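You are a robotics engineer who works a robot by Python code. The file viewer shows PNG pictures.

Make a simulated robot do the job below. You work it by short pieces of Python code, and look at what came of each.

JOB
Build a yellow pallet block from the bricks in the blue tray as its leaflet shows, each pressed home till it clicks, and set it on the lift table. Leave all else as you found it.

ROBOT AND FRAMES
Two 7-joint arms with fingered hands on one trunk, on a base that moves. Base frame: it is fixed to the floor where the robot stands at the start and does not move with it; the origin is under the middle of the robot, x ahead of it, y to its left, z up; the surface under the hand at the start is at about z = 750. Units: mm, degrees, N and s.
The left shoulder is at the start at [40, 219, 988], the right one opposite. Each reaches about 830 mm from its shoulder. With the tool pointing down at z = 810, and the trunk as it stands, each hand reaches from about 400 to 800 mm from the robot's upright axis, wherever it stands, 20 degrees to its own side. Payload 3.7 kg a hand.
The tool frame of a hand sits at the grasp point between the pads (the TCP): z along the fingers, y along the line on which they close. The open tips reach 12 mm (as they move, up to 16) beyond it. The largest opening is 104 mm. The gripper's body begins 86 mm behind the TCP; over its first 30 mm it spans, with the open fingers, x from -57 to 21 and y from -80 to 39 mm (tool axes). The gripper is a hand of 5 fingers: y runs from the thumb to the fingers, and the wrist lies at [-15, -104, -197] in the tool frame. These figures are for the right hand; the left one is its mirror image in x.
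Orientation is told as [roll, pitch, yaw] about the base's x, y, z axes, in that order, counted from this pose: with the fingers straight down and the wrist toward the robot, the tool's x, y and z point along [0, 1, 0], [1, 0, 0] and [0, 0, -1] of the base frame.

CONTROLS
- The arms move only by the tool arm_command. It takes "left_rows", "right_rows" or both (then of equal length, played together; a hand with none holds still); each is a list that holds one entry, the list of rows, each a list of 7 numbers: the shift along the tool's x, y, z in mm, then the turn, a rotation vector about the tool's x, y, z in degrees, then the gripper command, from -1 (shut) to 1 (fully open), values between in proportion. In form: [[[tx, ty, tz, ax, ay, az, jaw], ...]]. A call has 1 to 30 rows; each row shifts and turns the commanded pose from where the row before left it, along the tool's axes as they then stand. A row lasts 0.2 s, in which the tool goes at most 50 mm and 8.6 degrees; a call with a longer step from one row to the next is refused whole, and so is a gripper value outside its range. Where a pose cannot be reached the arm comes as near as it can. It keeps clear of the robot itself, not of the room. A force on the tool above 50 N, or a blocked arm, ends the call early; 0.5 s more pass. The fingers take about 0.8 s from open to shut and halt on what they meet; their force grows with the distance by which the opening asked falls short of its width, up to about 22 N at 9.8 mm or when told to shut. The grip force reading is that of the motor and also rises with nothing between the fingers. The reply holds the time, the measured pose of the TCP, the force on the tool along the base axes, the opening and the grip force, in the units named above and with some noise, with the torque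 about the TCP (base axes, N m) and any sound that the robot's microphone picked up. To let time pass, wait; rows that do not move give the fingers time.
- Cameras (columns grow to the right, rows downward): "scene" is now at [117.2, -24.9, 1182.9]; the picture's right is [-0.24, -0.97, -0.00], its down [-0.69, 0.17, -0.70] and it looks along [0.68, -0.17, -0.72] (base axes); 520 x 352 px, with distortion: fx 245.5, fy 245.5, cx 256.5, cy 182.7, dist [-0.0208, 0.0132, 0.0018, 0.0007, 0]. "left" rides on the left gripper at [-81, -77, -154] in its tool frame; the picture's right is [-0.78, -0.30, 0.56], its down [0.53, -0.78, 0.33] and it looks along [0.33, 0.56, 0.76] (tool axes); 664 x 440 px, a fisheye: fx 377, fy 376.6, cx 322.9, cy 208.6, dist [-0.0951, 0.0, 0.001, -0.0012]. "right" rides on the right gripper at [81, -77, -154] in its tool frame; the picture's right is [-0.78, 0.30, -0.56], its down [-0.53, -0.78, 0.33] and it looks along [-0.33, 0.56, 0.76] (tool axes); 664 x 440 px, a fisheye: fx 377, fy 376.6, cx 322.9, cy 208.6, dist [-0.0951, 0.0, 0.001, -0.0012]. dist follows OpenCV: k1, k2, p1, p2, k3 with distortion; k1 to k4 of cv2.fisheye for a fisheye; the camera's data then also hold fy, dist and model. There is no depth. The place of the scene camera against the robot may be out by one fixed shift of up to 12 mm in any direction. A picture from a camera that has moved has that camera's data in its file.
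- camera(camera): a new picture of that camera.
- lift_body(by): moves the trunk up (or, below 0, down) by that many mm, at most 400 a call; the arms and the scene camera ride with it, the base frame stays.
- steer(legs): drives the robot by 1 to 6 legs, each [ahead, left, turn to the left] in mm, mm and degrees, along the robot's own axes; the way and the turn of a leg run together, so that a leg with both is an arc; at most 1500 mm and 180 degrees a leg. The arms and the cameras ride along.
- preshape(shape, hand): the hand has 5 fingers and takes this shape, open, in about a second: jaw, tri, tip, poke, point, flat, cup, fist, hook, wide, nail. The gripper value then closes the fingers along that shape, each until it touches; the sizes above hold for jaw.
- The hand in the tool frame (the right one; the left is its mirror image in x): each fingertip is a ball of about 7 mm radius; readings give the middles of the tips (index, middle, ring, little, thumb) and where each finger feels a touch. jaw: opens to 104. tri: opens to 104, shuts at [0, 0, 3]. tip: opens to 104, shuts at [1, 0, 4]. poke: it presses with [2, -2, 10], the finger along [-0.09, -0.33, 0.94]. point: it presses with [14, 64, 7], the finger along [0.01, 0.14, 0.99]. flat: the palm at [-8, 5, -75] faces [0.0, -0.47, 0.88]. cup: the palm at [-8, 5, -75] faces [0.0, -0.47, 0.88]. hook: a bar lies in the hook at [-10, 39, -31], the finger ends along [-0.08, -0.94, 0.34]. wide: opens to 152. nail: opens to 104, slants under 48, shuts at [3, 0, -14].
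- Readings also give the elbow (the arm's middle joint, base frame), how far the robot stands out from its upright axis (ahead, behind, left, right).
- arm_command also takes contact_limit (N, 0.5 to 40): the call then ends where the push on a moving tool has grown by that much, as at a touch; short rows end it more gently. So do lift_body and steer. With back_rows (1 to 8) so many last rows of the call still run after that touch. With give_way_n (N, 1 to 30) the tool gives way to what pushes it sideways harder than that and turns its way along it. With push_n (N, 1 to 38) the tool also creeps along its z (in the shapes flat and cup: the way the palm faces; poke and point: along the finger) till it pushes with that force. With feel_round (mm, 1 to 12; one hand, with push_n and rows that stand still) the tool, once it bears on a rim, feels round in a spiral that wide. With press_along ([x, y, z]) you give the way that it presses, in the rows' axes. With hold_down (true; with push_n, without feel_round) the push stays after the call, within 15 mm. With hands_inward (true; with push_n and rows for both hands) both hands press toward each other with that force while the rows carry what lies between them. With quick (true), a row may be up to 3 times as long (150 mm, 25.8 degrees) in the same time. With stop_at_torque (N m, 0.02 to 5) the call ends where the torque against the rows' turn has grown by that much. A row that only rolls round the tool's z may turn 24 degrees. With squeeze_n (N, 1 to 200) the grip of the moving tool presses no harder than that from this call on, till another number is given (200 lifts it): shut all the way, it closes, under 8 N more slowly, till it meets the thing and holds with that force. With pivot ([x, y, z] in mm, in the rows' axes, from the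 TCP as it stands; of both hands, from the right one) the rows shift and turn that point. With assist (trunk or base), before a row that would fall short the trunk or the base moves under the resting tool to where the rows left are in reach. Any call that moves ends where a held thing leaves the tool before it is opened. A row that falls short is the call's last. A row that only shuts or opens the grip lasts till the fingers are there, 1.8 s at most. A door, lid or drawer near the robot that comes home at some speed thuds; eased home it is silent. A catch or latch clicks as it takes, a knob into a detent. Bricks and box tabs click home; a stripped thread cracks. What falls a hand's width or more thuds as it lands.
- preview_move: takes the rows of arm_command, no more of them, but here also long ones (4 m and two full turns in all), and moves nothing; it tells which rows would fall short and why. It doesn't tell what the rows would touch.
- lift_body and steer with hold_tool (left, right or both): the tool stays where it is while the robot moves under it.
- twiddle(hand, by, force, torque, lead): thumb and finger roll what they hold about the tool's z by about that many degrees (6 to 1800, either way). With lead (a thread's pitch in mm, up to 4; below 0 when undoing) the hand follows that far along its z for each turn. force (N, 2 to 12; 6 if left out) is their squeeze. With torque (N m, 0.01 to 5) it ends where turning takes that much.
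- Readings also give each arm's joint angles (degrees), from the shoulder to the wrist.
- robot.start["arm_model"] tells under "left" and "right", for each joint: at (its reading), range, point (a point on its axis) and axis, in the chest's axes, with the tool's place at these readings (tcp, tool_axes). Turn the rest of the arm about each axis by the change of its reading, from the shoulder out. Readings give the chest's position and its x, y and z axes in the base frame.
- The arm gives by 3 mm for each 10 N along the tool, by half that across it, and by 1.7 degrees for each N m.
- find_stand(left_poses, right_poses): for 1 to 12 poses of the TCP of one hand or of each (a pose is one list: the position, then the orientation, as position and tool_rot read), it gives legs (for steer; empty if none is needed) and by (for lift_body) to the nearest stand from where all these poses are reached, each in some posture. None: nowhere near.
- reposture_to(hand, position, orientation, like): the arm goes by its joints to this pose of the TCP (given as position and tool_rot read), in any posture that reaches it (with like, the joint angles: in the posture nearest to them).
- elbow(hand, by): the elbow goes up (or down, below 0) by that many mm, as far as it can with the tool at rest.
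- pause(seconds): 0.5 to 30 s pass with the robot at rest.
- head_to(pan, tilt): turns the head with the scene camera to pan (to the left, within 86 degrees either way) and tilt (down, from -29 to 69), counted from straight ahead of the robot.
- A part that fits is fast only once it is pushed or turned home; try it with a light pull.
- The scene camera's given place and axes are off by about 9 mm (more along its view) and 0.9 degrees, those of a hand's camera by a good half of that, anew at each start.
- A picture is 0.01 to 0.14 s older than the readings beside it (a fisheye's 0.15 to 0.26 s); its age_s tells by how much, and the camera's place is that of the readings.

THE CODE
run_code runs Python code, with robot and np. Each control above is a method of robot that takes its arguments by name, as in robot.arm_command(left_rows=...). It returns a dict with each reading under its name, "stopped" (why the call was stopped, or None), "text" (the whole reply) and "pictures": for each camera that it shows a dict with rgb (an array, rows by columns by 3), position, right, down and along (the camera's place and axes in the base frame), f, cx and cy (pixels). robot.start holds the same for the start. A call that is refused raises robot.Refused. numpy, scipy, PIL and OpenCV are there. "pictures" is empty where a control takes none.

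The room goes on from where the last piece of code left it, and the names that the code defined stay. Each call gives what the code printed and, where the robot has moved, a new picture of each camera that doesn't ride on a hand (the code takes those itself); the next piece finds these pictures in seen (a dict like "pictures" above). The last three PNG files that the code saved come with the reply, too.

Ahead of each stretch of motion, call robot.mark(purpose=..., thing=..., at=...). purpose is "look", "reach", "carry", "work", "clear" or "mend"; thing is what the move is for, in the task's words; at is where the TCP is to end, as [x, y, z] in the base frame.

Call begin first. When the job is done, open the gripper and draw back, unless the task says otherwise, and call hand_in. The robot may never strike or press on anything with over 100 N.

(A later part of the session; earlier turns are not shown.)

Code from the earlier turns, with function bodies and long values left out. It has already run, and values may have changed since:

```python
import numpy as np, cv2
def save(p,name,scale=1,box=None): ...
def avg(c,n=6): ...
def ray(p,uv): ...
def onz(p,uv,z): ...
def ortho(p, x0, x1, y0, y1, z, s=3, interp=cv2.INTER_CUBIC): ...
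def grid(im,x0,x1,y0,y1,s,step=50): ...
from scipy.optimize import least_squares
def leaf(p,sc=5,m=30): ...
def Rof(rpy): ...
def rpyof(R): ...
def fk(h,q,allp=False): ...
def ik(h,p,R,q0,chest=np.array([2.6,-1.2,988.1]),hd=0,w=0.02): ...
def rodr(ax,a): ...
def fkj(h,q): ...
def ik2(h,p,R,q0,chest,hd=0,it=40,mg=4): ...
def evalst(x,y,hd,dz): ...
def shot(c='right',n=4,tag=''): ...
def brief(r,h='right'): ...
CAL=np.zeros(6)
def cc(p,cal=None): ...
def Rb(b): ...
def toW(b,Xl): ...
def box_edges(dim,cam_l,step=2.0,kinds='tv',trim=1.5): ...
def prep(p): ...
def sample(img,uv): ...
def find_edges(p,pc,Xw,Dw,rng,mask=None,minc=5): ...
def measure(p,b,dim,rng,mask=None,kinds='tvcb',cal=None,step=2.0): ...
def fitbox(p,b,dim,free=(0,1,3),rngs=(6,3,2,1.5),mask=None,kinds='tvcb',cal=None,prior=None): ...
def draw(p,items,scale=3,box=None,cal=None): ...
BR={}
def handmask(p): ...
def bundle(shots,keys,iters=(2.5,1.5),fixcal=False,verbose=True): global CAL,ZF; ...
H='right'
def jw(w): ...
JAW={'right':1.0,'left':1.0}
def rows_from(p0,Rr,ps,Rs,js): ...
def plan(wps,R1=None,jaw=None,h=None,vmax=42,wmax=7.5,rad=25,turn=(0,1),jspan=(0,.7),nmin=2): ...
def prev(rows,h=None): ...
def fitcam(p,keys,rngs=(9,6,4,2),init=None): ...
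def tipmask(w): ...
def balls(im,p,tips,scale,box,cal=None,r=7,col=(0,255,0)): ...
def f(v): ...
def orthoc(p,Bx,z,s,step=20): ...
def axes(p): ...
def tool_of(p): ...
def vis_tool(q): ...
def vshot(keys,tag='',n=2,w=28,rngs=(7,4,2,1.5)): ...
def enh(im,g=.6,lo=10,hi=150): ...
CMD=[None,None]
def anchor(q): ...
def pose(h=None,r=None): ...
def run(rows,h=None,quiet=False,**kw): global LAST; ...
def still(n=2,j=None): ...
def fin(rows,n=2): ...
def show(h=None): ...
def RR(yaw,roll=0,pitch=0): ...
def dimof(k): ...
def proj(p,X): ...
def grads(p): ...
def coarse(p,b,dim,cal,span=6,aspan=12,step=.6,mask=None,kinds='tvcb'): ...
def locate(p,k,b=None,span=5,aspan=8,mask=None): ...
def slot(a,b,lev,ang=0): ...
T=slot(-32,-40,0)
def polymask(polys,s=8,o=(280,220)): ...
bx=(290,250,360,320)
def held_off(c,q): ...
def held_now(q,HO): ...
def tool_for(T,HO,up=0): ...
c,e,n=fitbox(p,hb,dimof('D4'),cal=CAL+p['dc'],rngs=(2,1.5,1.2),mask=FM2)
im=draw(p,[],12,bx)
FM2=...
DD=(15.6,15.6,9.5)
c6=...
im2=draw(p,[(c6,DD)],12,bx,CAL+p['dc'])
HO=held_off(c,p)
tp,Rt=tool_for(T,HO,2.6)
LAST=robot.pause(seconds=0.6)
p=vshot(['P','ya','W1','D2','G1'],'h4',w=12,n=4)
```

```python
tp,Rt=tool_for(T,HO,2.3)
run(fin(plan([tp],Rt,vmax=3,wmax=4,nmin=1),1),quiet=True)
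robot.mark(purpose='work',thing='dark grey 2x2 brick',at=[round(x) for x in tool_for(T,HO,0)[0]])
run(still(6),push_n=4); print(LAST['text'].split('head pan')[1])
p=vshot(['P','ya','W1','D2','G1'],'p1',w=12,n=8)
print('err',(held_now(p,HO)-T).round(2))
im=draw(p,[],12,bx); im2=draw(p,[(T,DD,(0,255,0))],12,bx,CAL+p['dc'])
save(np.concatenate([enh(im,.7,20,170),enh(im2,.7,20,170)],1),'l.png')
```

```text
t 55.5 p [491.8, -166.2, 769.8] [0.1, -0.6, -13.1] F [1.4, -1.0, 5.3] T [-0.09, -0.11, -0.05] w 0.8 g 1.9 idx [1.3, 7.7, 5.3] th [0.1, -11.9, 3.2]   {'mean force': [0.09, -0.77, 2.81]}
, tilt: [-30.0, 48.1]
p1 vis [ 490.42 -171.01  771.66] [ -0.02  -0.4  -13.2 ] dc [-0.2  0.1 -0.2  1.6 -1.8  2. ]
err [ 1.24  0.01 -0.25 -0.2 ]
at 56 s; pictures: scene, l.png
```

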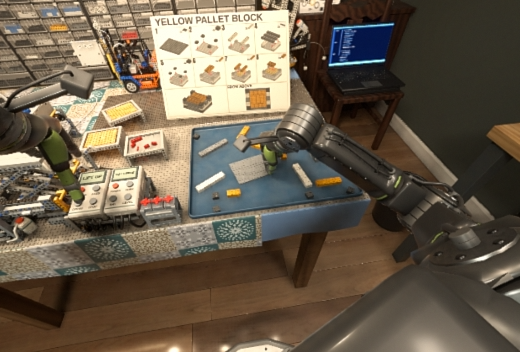

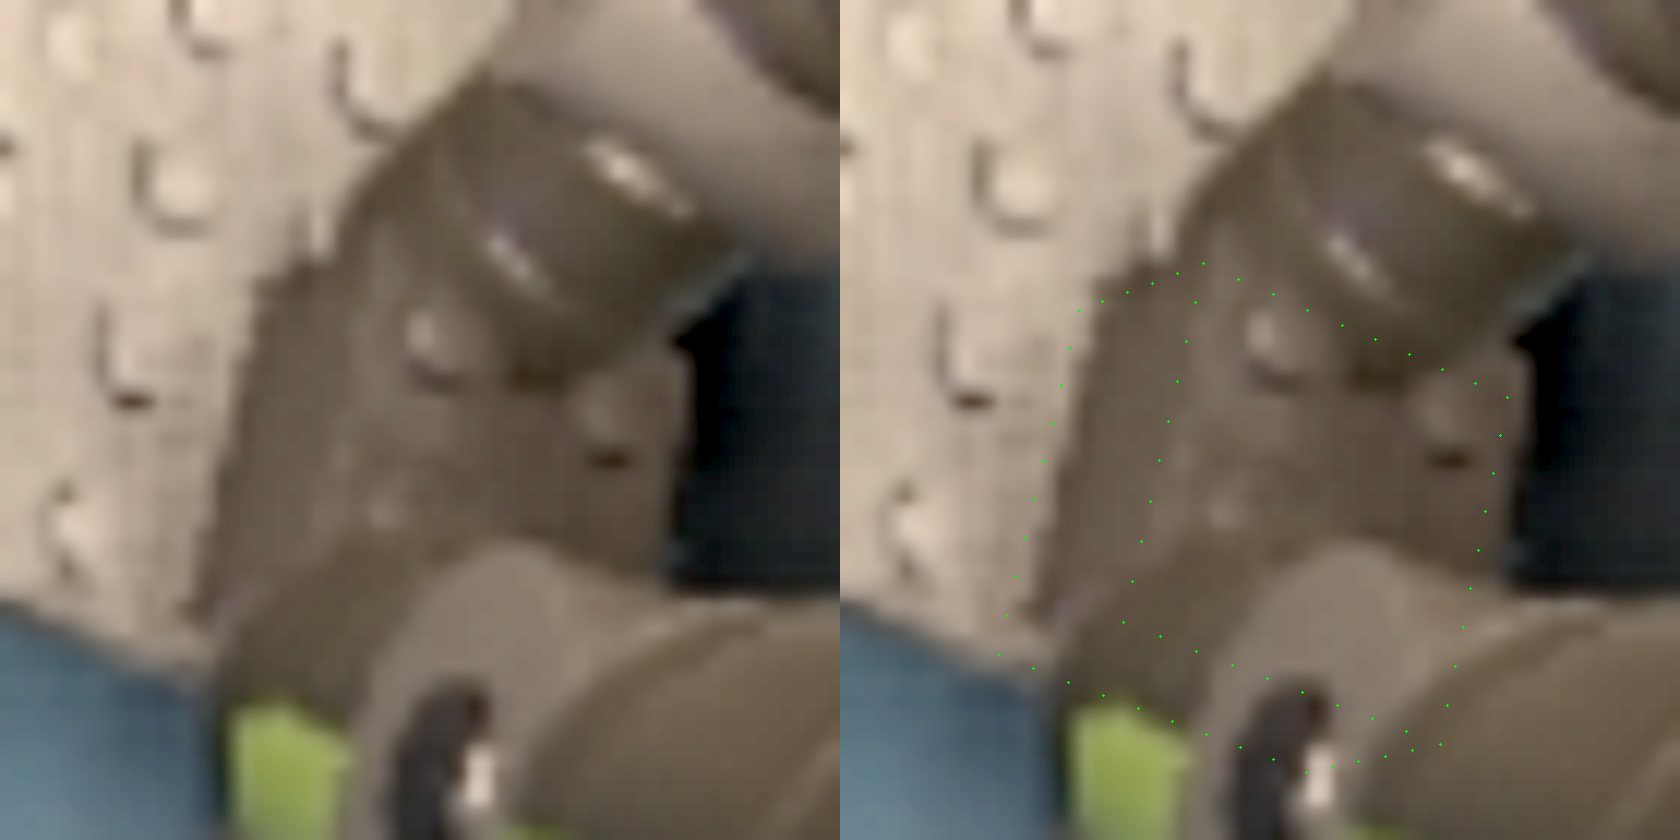

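```python
dc=fitcam(p,['ya','W1','D2','G1','Ya','yb'],rngs=(3,2,1.5),init=p['dc'])
Pn=fitbox(p,BR['P'],dimof('P'),cal=CAL+p['dc'],rngs=(2,1.5),mask=p['mask'],kinds='tc')[0]; print('plate moved',(Pn-BR['P']).round(2))
fitcam(p,['P','ya','W1','D2','G1'],rngs=(2,1.5),init=p['dc'])
for dz in (0,1,1.7,2.5):
    c0_,s=coarse(p,T+[0,0,dz,0],DD,CAL+p['dc'],3,8,.4,FM2)
    c,e,n=fitbox(p,c0_,DD,cal=CAL+p['dc'],rngs=(1.5,1.2),mask=FM2); print(dz,(c-T).round(2),e,n)
```

```text
plate moved [-0.07  0.02  0.   -0.02]
0 [ 1.93 -1.1   0.   -0.51] 0.31665582205796394 17
1 [ 1.53 -0.42  1.   -0.15] 0.23031658840993013 19
1.7 [1.21 0.06 1.7  0.23] 0.13199945949521852 21
2.5 [0.87 0.59 2.5  0.5 ] 0.12088087703765955 21
at 56 s; pictures: none, as the robot has not moved
```

```python
run(fin([[0,0,-1.5,0,0,0,-1]],3))
p=vshot(['P','ya','W1','D2','G1'],'p2',w=12,n=8)
for dz in (0,1.7,2.5):
    c0_,s=coarse(p,T+[0,0,dz,0],DD,CAL+p['dc'],3,8,.4,FM2)
    c,e,n=fitbox(p,c0_,DD,cal=CAL+p['dc'],rngs=(1.5,1.2),mask=FM2); print(dz,(c-T).round(2),e,n,held_off(c,p))
im=draw(p,[],12,bx); im2=draw(p,[(T+[0,0,1.7,0],DD,(0,255,0))],12,bx,CAL+p['dc'])
save(np.concatenate([enh(im,.7,20,170),enh(im2,.7,20,170)],1),'l.png')
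```

```text
t 56.4 p [490.9, -166.7, 770.7] [0.0, -0.5, -13.2] F [0.2, -0.9, 0.8] T [-0.05, 0.0, 0.0] w 0.8 g 2.4 idx [1.3, 7.7, 5.3] th [0.1, -11.9, 3.2]   {'mean force': [0.08, -0.45, 0.79]}
p2 vis [ 489.97 -171.43  773.6 ] [ -0.35   0.05 -12.96] dc [-0.4 -0.  -0.5  0.7 -3.6  1.3]
0 [ 2.19 -2.6   0.   -0.84] 0.5070781764667625 20 (array([-1.40425837,  0.69722508, 14.81322988]), np.float64(5.798035285889389))
1.7 [ 1.52 -1.61  1.7  -0.74] 0.22414551727655013 18 (array([-0.5992105 , -0.17747688, 13.10896705]), np.float64(5.90223574442285))
2.5 [ 1.21 -1.04  2.5  -0.41] 0.2796103893996902 19 (array([-0.11979661, -0.60895186, 12.30636197]), np.float64(6.225595367334315))
at 56 s; pictures: scene, l.png
```

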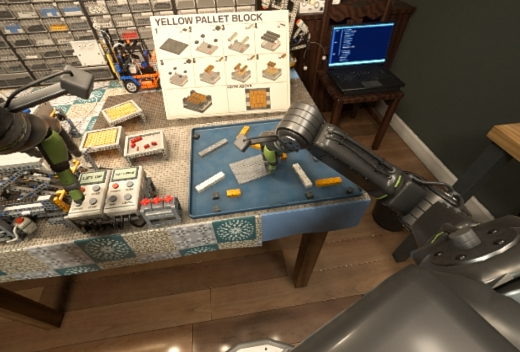

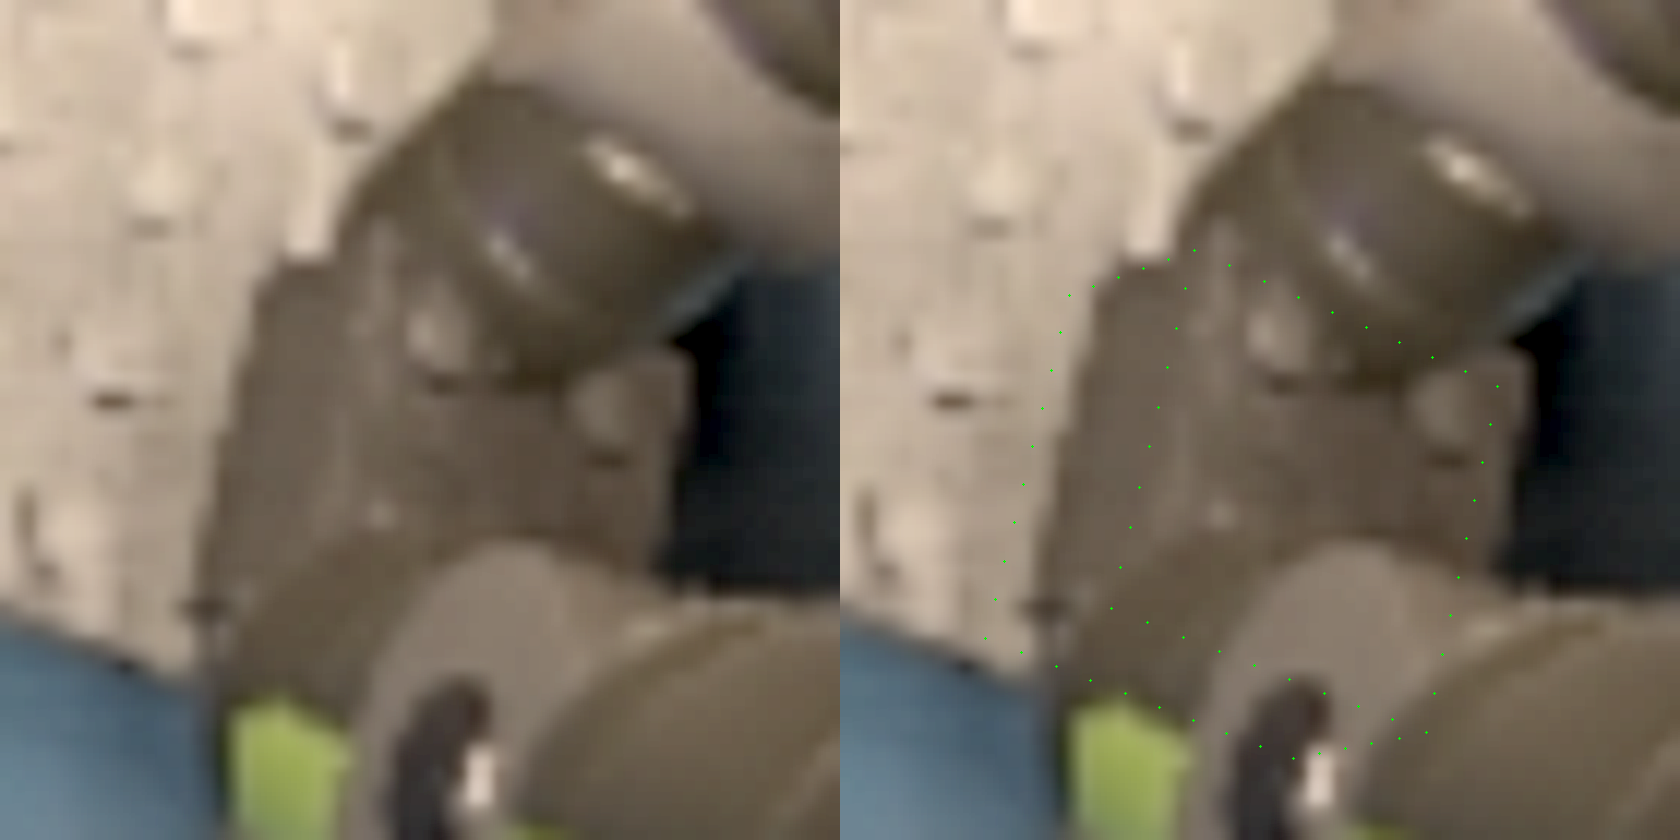

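```python
dc=fitcam(p,['ya','W1','D2','G1','Ya','yb'],rngs=(4,3,2,1.5)); print(dc.round(2),vis_tool(p)[0].round(2),rpyof(vis_tool(p)[1]).round(2))
for fr in [(0,1,3),(0,1,2,3,4,5)]:
    Pn,e,n=fitbox(p,np.r_[BR['P'],0,0],dimof('P'),free=fr,cal=CAL+p['dc'],rngs=(4,2,1.5),mask=p['mask'],kinds='tc'); print('plate moved',(Pn-np.r_[BR['P'],0,0]).round(2),e,n)
save(draw(p,[(BR[k],dimof(k)) for k in BR if k!='D4'],3.6,(0,0,430,360),CAL+p['dc']),'r.png')
```

```text
[-0.17 -0.08 -0.    0.22 -2.08  1.97] [ 489.57 -171.25  772.12] [  0.05  -0.26 -13.17]
plate moved [-0.82  0.29  0.   -0.39  0.    0.  ] 0.10846212658866032 135
plate moved [-0.93  0.31  0.27 -0.27  0.25  0.32] 0.07666750840960732 135
at 56 s; pictures: r.png
```

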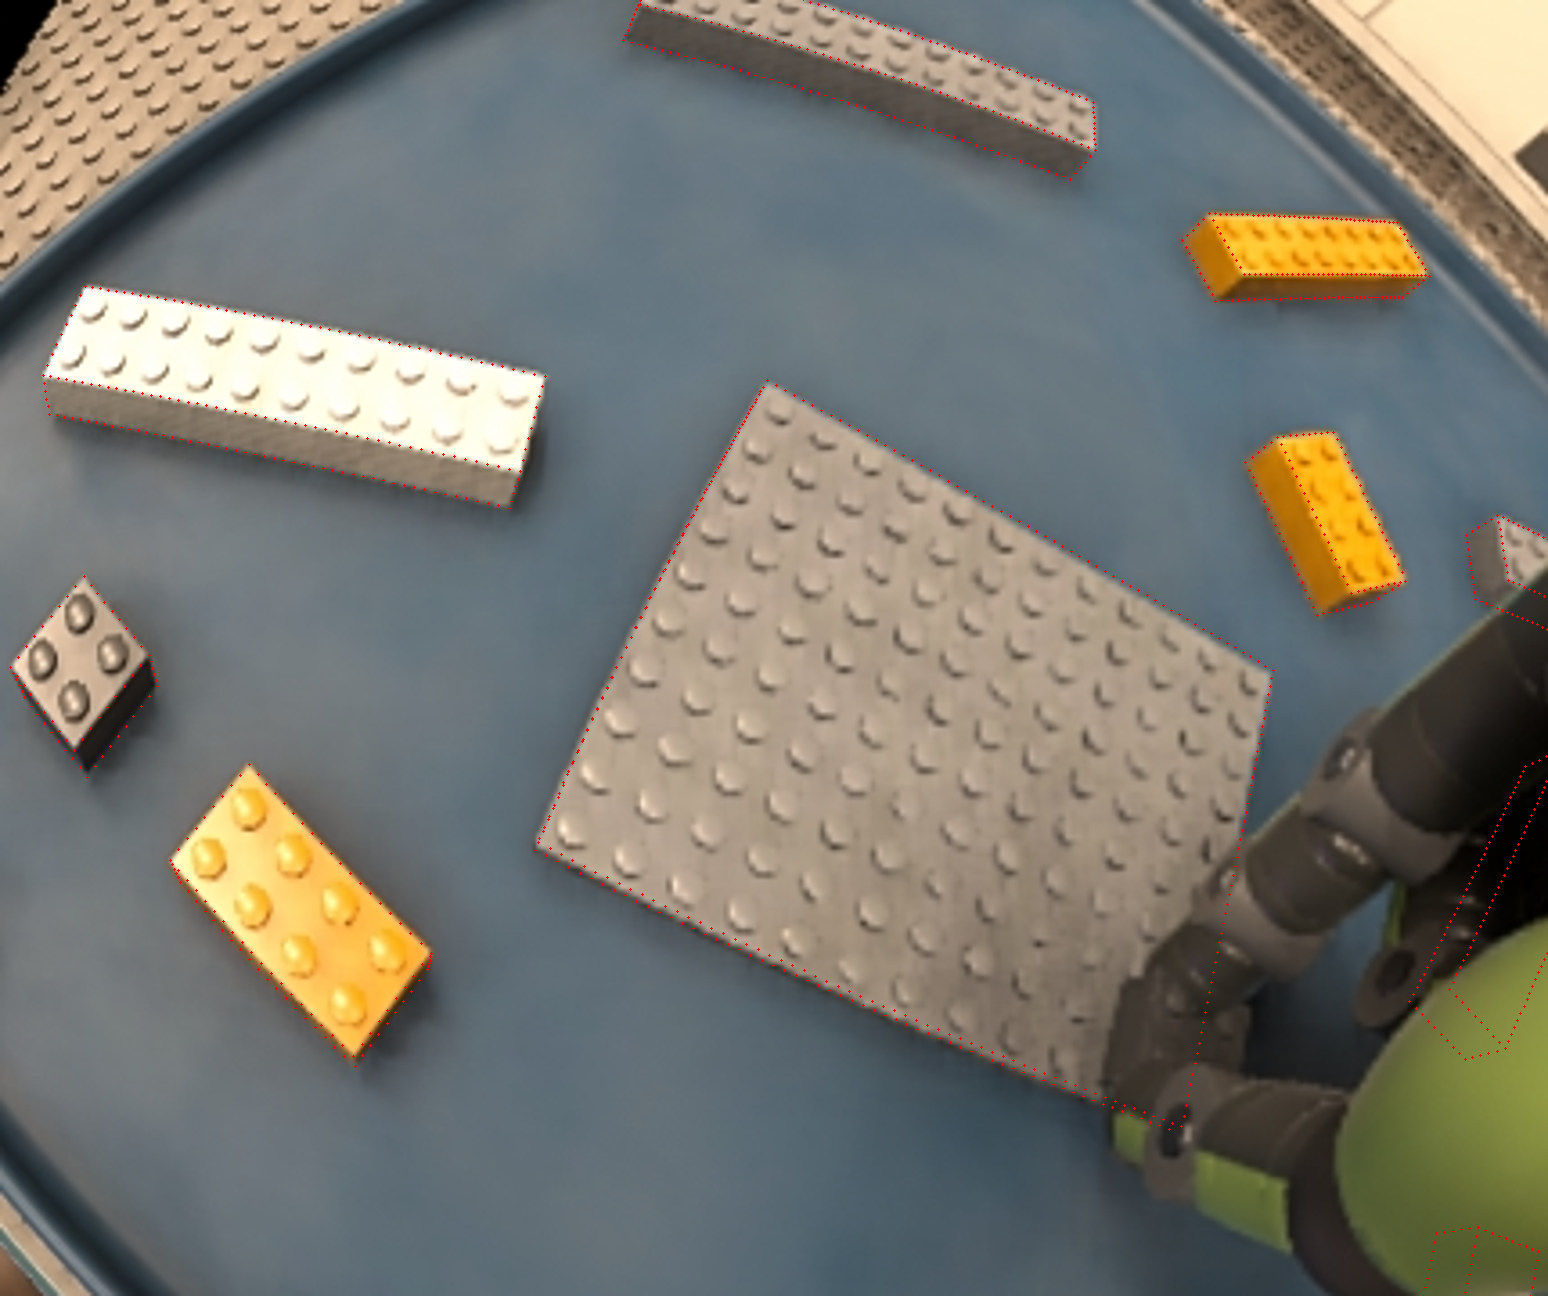

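```python
np.set_printoptions(suppress=True,linewidth=200)
ASM=[(0,0,-1,0,dimof('P'))]   # a,b,level,angle,dims
LOOSE=[k for k in BR if k not in ('P','D4')]
def part_pose(P,it):
    a,b,lev,ang,d=it; X=toW(P,np.array([a,b,0.])); return np.array([X[0],X[1],P[2] if lev<0 else P[2]+3.2+9.6*lev,P[3]+ang])
def occluded(X,cam,boxes,skip=None):
    o=np.zeros(len(X),bool)
    for i,(b,d) in enumerate(boxes):
        if i==skip: continue
        R=Rb(b); A=(X-np.array(b[:3]))@R; C=(cam-np.array(b[:3]))@R; D=C-A; D[np.abs(D)<1e-9]=1e-9
        lo=np.array([-d[0]/2+.25,-d[1]/2+.25,.25]); hi=np.array([d[0]/2-.25,d[1]/2-.25,d[2]+.4])
        t1=(lo-A)/D; t2=(hi-A)/D; tn=np.minimum(t1,t2).max(1); tf=np.maximum(t1,t2).min(1)
        o|=(tf>np.maximum(tn,0.004))
    return o
def hmask(q,fat=0):
    pc=cc(q); t,R=tool_of(q); m=np.zeros((440,664),np.uint8); ft=q['ft']
    cv2.fillPoly(m,[np.array([[420,185],[428,150],[450,130],[485,135],[664,262],[664,440],[500,440],[480,385],[385,400],[350,370],[355,325],[372,295],[366,262],[380,228]])],1)
    for i,base,r0,r1 in ((0,(440,168),15,30),(4,(385,345),17,30)):
        u=proj(pc,t+R@(ft[i]+np.array([0,0,.3]))); base=np.array(base,float)
        if i==4: base[1]+=(-ft[4][1]-20)*.45
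        for s in np.linspace(0,1,16):
            c=u*(1-s)+base*s+(np.array([-5,-5]) if i==0 else np.array([-3,7]))*np.sin(np.pi*s**.7)
            cv2.circle(m,(int(c[0]),int(c[1])),int(fat+r0+(r1-r0)*s+(5*np.sin(np.pi*min(1,s*2.2)) if i==4 else 0)),1,-1)
    return m>0
def fitscene(q,rngs=(7,4,2,1.5),held=None,plate=True,skip=(),init=None):
    dc=np.array(q.get('dc',np.zeros(6)) if init is None else init,float); P=BR['P'].copy(); P0=P.copy(); mask=hmask(q,3)
    keys=[k for k in LOOSE if k not in skip]
    for rng in rngs:
        cal=CAL+dc; pc=cc(q,cal); q['dc']=dc
        boxes=[(BR[k],dimof(k)) for k in keys]+[(part_pose(P,it),it[4]) for it in ASM]
        extra=[(BR[k],dimof(k)) for k in LOOSE if k in skip]
        if held is not None:
            hb=held_now(q,held[0]); extra.append((hb-[0,0,1,0],tuple(np.array(held[1])+[3,3,2])))
        obs=[]
        for i,(b,d) in enumerate(boxes):
            u=proj(pc,b[:3])
            if not(-90<u[0]<750 and -90<u[1]<530): continue
            isA=i>=len(keys)
            kinds='tvb' if rng>3 else ('tc' if d[2]<5 else 'tvc')
            if isA and d[2]>5: kinds='tvcb'
            Xl,m,n,w=measure(q,b,d,rng,mask,kinds,cal)
            if len(Xl)==0: continue
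            X=toW(b,Xl); ok=~occluded(X,pc['position'],boxes+extra,i)
            if ok.sum()<3: continue
            obs.append((isA,(X[ok]-P[:3])@Rb(P) if isA else X[ok],m[ok],n[ok],w[ok]))
        def cat(flag):
            L=[o for o in obs if o[0]==flag]
            return [np.concatenate([o[j] for o in L]) for j in (1,2,3,4)] if L else [np.zeros((0,3)),np.zeros((0,2)),np.zeros((0,2)),np.zeros(0)]
        XS,mS,nS,wS=cat(False); XA,mA,nA,wA=cat(True)
        def f(v):
            pc=cc(q,CAL+v[:6]); Pp=np.array([v[6],v[7],P[2],v[8]])
            return np.r_[wS*((proj(pc,XS)-mS)*nS).sum(1),wA*((proj(pc,toW(Pp,XA))-mA)*nA).sum(1),(v[:3]-DCR)*max(2,rng*3),(v[3:6]-DCT)*.05*rng,(v[6:]-P0[[0,1,3]])*((.03 if rng<3 else .3) if plate else 50)]
        s=least_squares(f,np.r_[dc,P[[0,1,3]]],loss='soft_l1',f_scale=rng/7); dc=s.x[:6]; P[[0,1,3]]=s.x[6:]
    q['dc']=dc; q['P']=P; q['nobs']=(len(wS),len(wA)); q['med']=np.median(np.abs(s.fun[:len(wS)+len(wA)]))
    return P
DCR=np.array([-.15,0,-.05]); DCT=np.array([0,-1.5,0])
def look(tag='',n=3,held=None,anch=True,skip=(),plate=True,init=None):
    q=shot(n=n,tag=tag); q['ft']=np.array(LAST['right_fingertips']); q['w']=LAST['right_gripper_width']
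    P=fitscene(q,held=held,skip=skip,plate=plate,init=np.r_[DCR,DCT] if init is None else init); t,R=vis_tool(q); q['vt']=t; q['vR']=R
    d=(P-BR['P'])[[0,1,3]]
    print(tag,'vis',t.round(2),rpyof(R).round(2),'plate d',d.round(2),'n',q['nobs'],'med %.2f'%q['med'],end=' ')
    if q['nobs'][1]>60 and plate: BR['P']=P
    if anch: anchor(q)
    else: print()
    return q
def scene_items(): return [(BR[k],dimof(k)) for k in LOOSE]+[(part_pose(BR['P'],it),it[4],(255,0,255)) for it in ASM]
p['ft']=np.array(LAST['right_fingertips']); BR['P']=fitscene(p,held=(HO,DD)); print(BR['P'],vis_tool(p)[0]); anchor(p); CMD[0][2]-=.3
run(fin([[0,0,-2,0,0,0,-1]],3))
p=look('l1',8,(HO,DD)); T=slot(-32,-40,0)
for dz in (2.5,3.2,4):
    c0_,s=coarse(p,T+[0,0,dz,0],DD,CAL+p['dc'],3,8,.4,FM2)
    c,e,n=fitbox(p,c0_,DD,cal=CAL+p['dc'],rngs=(1.5,1.2),mask=FM2); print(dz,(c-T).round(2),round(e,2),n,held_off(c,p))
im=draw(p,scene_items(),2,None,CAL+p['dc']); mk=cv2.resize(hmask(p,3).astype(np.uint8),None,fx=2,fy=2)>0; im[mk]=im[mk]*.7+np.array([0,0,70]); save(im,'r.png')
```

```text
[ 523.53645162 -133.90153298  755.6          -6.68855438] [ 489.54284261 -171.24384543  772.26643813]
  vis-cmd [ 0.28 -0.2  -3.44] [-0.05 -0.23 -0.18]
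t 57.3 p [491.1, -168.1, 772.1] [0.0, -0.5, -13.1] F [-1.2, 1.0, 0.3] T [0.01, 0.03, 0.02] w 0.8 g 2.0 idx [1.3, 7.7, 5.3] th [0.1, -11.9, 3.2]   {'mean force': [0.18, -0.13, -0.21], 'touch': [[1.2, 6.7, 4.9], None, None, None, [0.2, -9.4, 4.0]]}
l1 vis [ 489.61 -171.51  774.04] [  0.03  -0.25 -13.14] plate d [-0.04  0.04 -0.05] n (429, 137) med 0.13   vis-cmd [ 0.08 -0.27  0.08] [ 0.02 -0.02  0.03]
2.5 [ 2.01 -1.98  2.5  -0.09] 0.22 17 (array([-0.43864754, -0.5549322 , 12.73922399]), np.float64(6.3245786155148656))
3.2 [ 1.74 -1.53  3.2   0.03] 0.17 17 (array([-0.05586231, -0.91575041, 12.03784334]), np.float64(6.43631012582973))
4 [ 1.39 -1.03  4.    1.06] 0.1 15 (array([ 0.35007487, -1.36064753, 11.23610496]), np.float64(7.47501428247813))
at 57 s; pictures: scene, r.png
```

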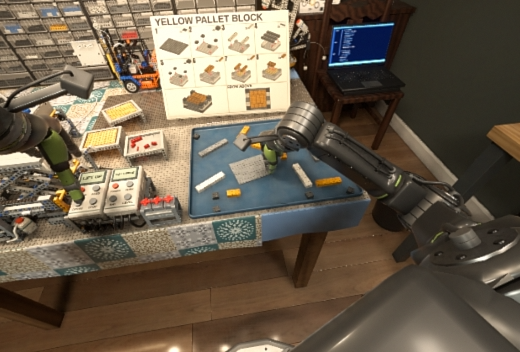

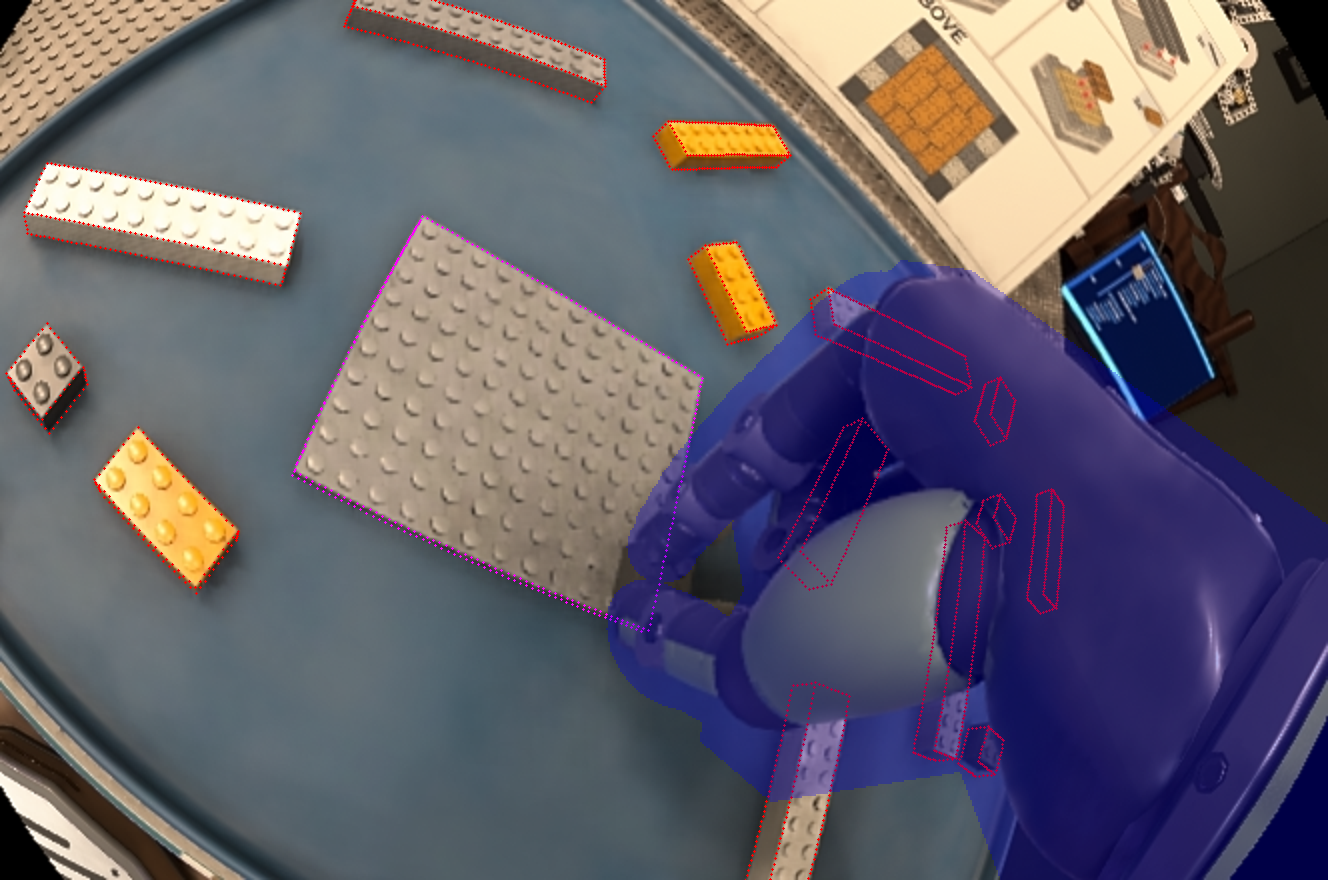

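```python
HO=(np.array([.3,-1.3,11.2]),6.8)
tp,Rt=tool_for(T,HO,2.7)
run(fin(plan([tp],Rt,vmax=3,wmax=4,nmin=1),3))
p=look('l2',4,(HO,DD)); T=slot(-32,-40,0); print('err',(held_now(p,HO)-T).round(2))
```

```text
t 58.2 p [489.6, -166.7, 771.5] [0.0, -0.5, -13.1] F [-0.7, 0.0, 0.6] T [0.02, -0.02, 0.0] w 0.8 g 1.3 idx [1.3, 7.7, 5.3] th [0.1, -11.9, 3.2]   {'mean force': [-0.22, -0.15, 0.43]}
l2 vis [ 487.69 -170.09  772.9 ] [  0.01  -0.29 -13.16] plate d [-0.   -0.02  0.01] n (426, 135) med 0.15   vis-cmd [-0.53  0.34  0.2 ] [-0.05 -0.28  0.37]
err [-0.48  0.34  2.9   0.37]
at 58 s; pictures: scene
```

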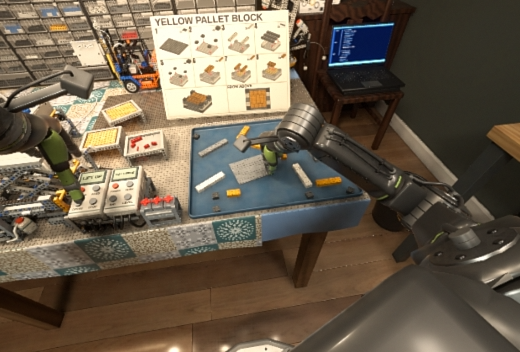

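```python
def nudge(d,n=3,j=None):
    v=CMD[1].T@np.array(d,float); j=JAW[H] if j is None else j
    return [[*[round(float(x),3) for x in v],0,0,0,j]]+still(n,j)
run(nudge([.35,-.25,-1.3]))
p=look('l3',6,(HO,DD)); T=slot(-32,-40,0); print('err',(held_now(p,HO)-T).round(2))
```

```text
t 59.2 p [489.1, -165.6, 771.5] [0.1, -0.6, -13.2] F [-1.1, -0.2, 4.8] T [-0.01, -0.09, 0.01] w 0.9 g 1.9 idx [1.3, 7.7, 5.3] th [0.2, -12.6, 3.8]   {'mean force': [-0.39, -0.98, 3.08]}
l3 vis [ 488.24 -170.05  772.5 ] [  0.03  -0.36 -13.21] plate d [-0.02  0.01 -0.04] n (428, 134) med 0.13   vis-cmd [0.2  0.29 0.9 ] [-0.01 -0.07 -0.05]
err [0.13 0.35 2.49 0.36]
at 59 s; pictures: scene
```

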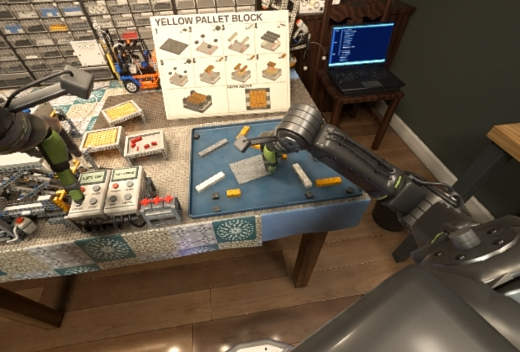

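```python
CMD[0][2]-=.9
rows=[[0,0,-1.1,0,0,0,-1],[0,0,0,0,0,0,-1],[0,0,0,0,0,0,jw(12)],[0,0,0,0,0,0,jw(21)],[0,0,-5,0,0,0,jw(21)],[0,0,-8,0,0,0,jw(21)],[0,0,-3,0,0,0,jw(21)]]
run(fin(rows,3))
p=look('r1',8); T=slot(-32,-40,0)
for dz in (0,1.7):
    c0_,s=coarse(p,T+[0,0,dz,0],DD,CAL+p['dc'],3,12,.4,hmask(p,-2))
    c,e,n=fitbox(p,c0_,DD,cal=CAL+p['dc'],rngs=(1.5,1.2),mask=hmask(p,-2)); print(dz,(c-T).round(2),round(e,2),n)
bx=(275,255,355,335)
im=draw(p,[],10,bx); im2=draw(p,[(T+[0,0,1.7,0],DD,(0,255,0))],10,bx,CAL+p['dc'])
save(np.concatenate([enh(im,.7,20,170),enh(im2,.7,20,170)],1),'l.png')
```

```text
t 61.9 p [490.5, -166.2, 786.6] [0.0, -0.5, -13.1] F [-0.3, 0.0, -0.1] T [0.0, -0.02, 0.01] w 21.2 g 0.0 idx [0.0, 17.3, 3.3] th [-0.9, -18.0, 3.2]   {'mean force': [-0.06, -0.13, 0.05]}
r1 vis [ 487.99 -170.01  788.46] [  0.04  -0.25 -13.13] plate d [0.29 0.53 0.08] n (466, 155) med 0.15   vis-cmd [-0.15  0.03 -0.25] [0.04 0.1  0.08]
0 [ 0.68 -0.87  0.    0.32] 0.2 38
1.7 [0.12 0.05 1.7  0.51] 0.17 37
at 62 s; pictures: scene, l.png
```

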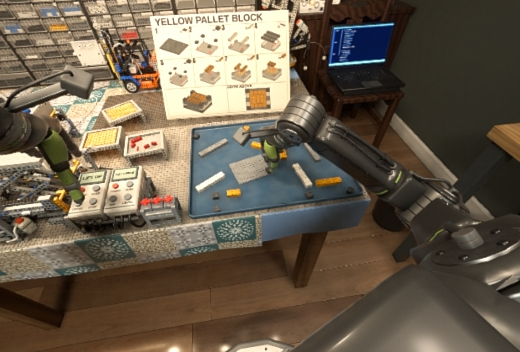

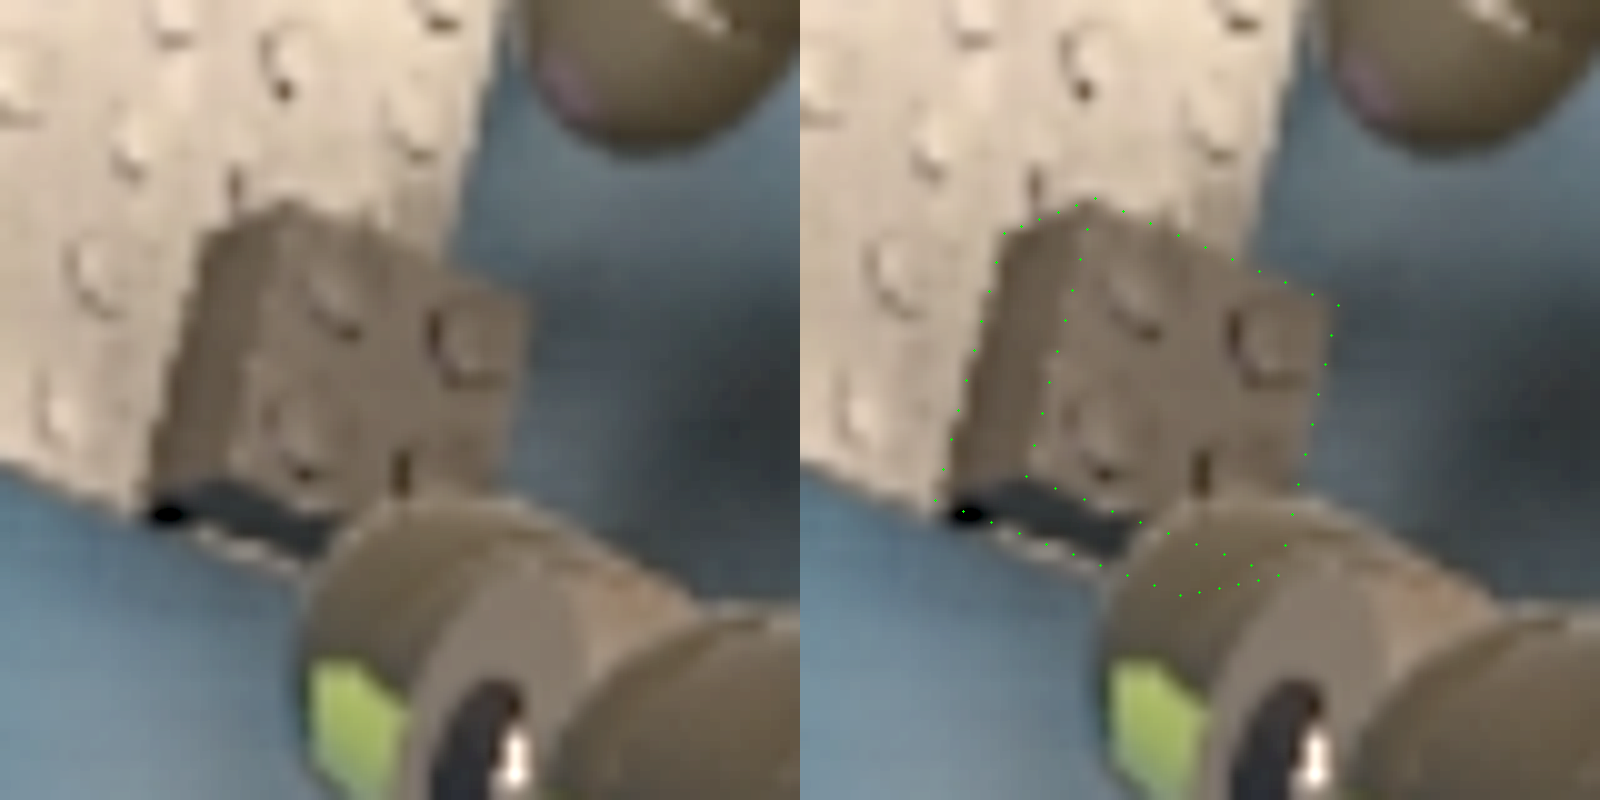

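```python
run(still(3,-1),squeeze_n=6)
ft=np.array(LAST['right_fingertips']); mid=(ft[0]+ft[4])/2; print(mid)
tp=T[:3]+[0,0,1.7+9.6+12.1]-CMD[1]@np.array([mid[0]-.7,mid[1],0])
run(fin(plan([tp],vmax=5,nmin=1),1))
run(still(8),push_n=8); print(LAST['text'].split('head pan')[1])
p=look('pr1',4,anch=False)
bx=(285,245,365,325)
im=draw(p,[],10,bx); im2=draw(p,[(slot(-32,-40,0),DD,(0,255,0))],10,bx,CAL+p['dc'])
save(np.concatenate([enh(im,.7,20,170),enh(im2,.7,20,170)],1),'l.png')
```

```text
t 63.8 p [490.5, -166.1, 786.4] [0.0, -0.5, -13.1] F [0.1, -0.4, -0.8] T [-0.03, 0.02, -0.01] w 0.0 g 6.2 idx [2.9, 3.6, 4.2] th [0.7, -6.3, 2.5]   {'mean force': [-0.07, -0.07, 0.01]}
[ 1.8  -1.35  3.35]
t 64.9 p [490.0, -166.4, 780.1] [0.0, -0.5, -13.2] F [0.2, -0.4, -0.2] T [0.03, 0.01, -0.02] w 0.0 g 5.8 idx [3.3, -2.4, 1.6] th [-4.8, 0.1, 1.1]   
t 67.0 p [489.5, -166.2, 767.5] [0.2, -0.6, -13.2] F [-3.5, 0.1, 5.5] T [-0.04, -0.01, 0.02] w 0.0 g 6.7 idx [1.7, 2.2, 3.0] th [-2.3, -7.8, 3.8]   {'mean force': [-1.42, 0.39, 3.51]}
, tilt: [-30.0, 48.1]
pr1 vis [ 487.78 -169.99  769.21] [  0.13  -0.49 -13.11] plate d [-1.43 -8.55 10.4 ] n (419, 82) med 0.18
at 67 s; pictures: scene, l.png
```

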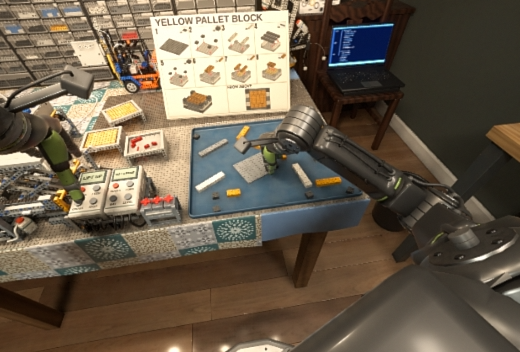

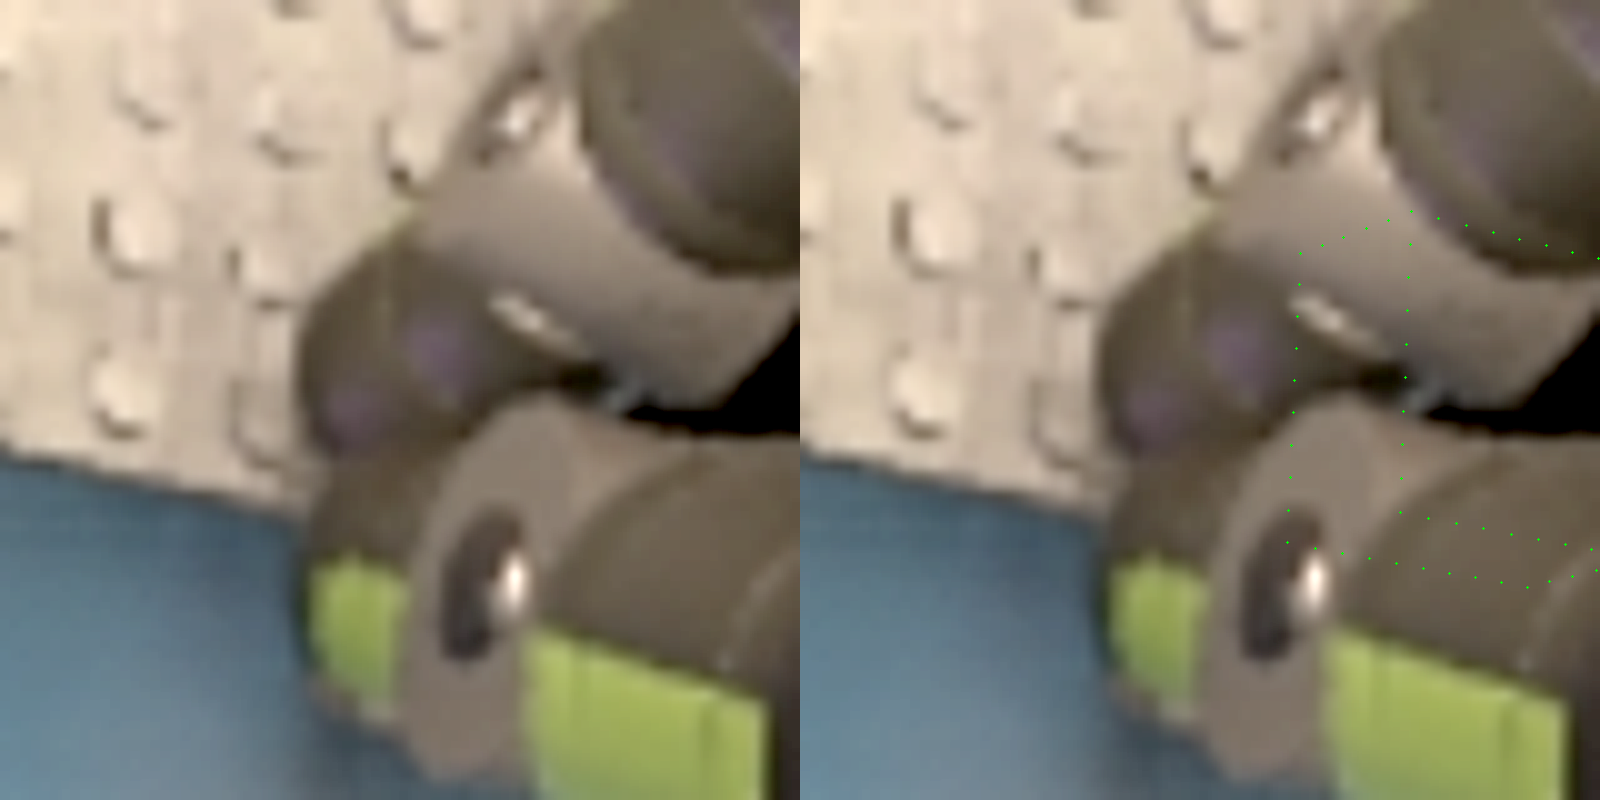

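```python
save(draw(p,scene_items(),2.4,None,CAL+p['dc']),'r.png')
s=avg('scene',4); save(s,'s.png',7,(180,110,370,225))
l=avg('left',4); save(l,'l.png',5,(480,0,664,290))
```

```text
at 67 s; pictures: r.png, s.png, l.png
```

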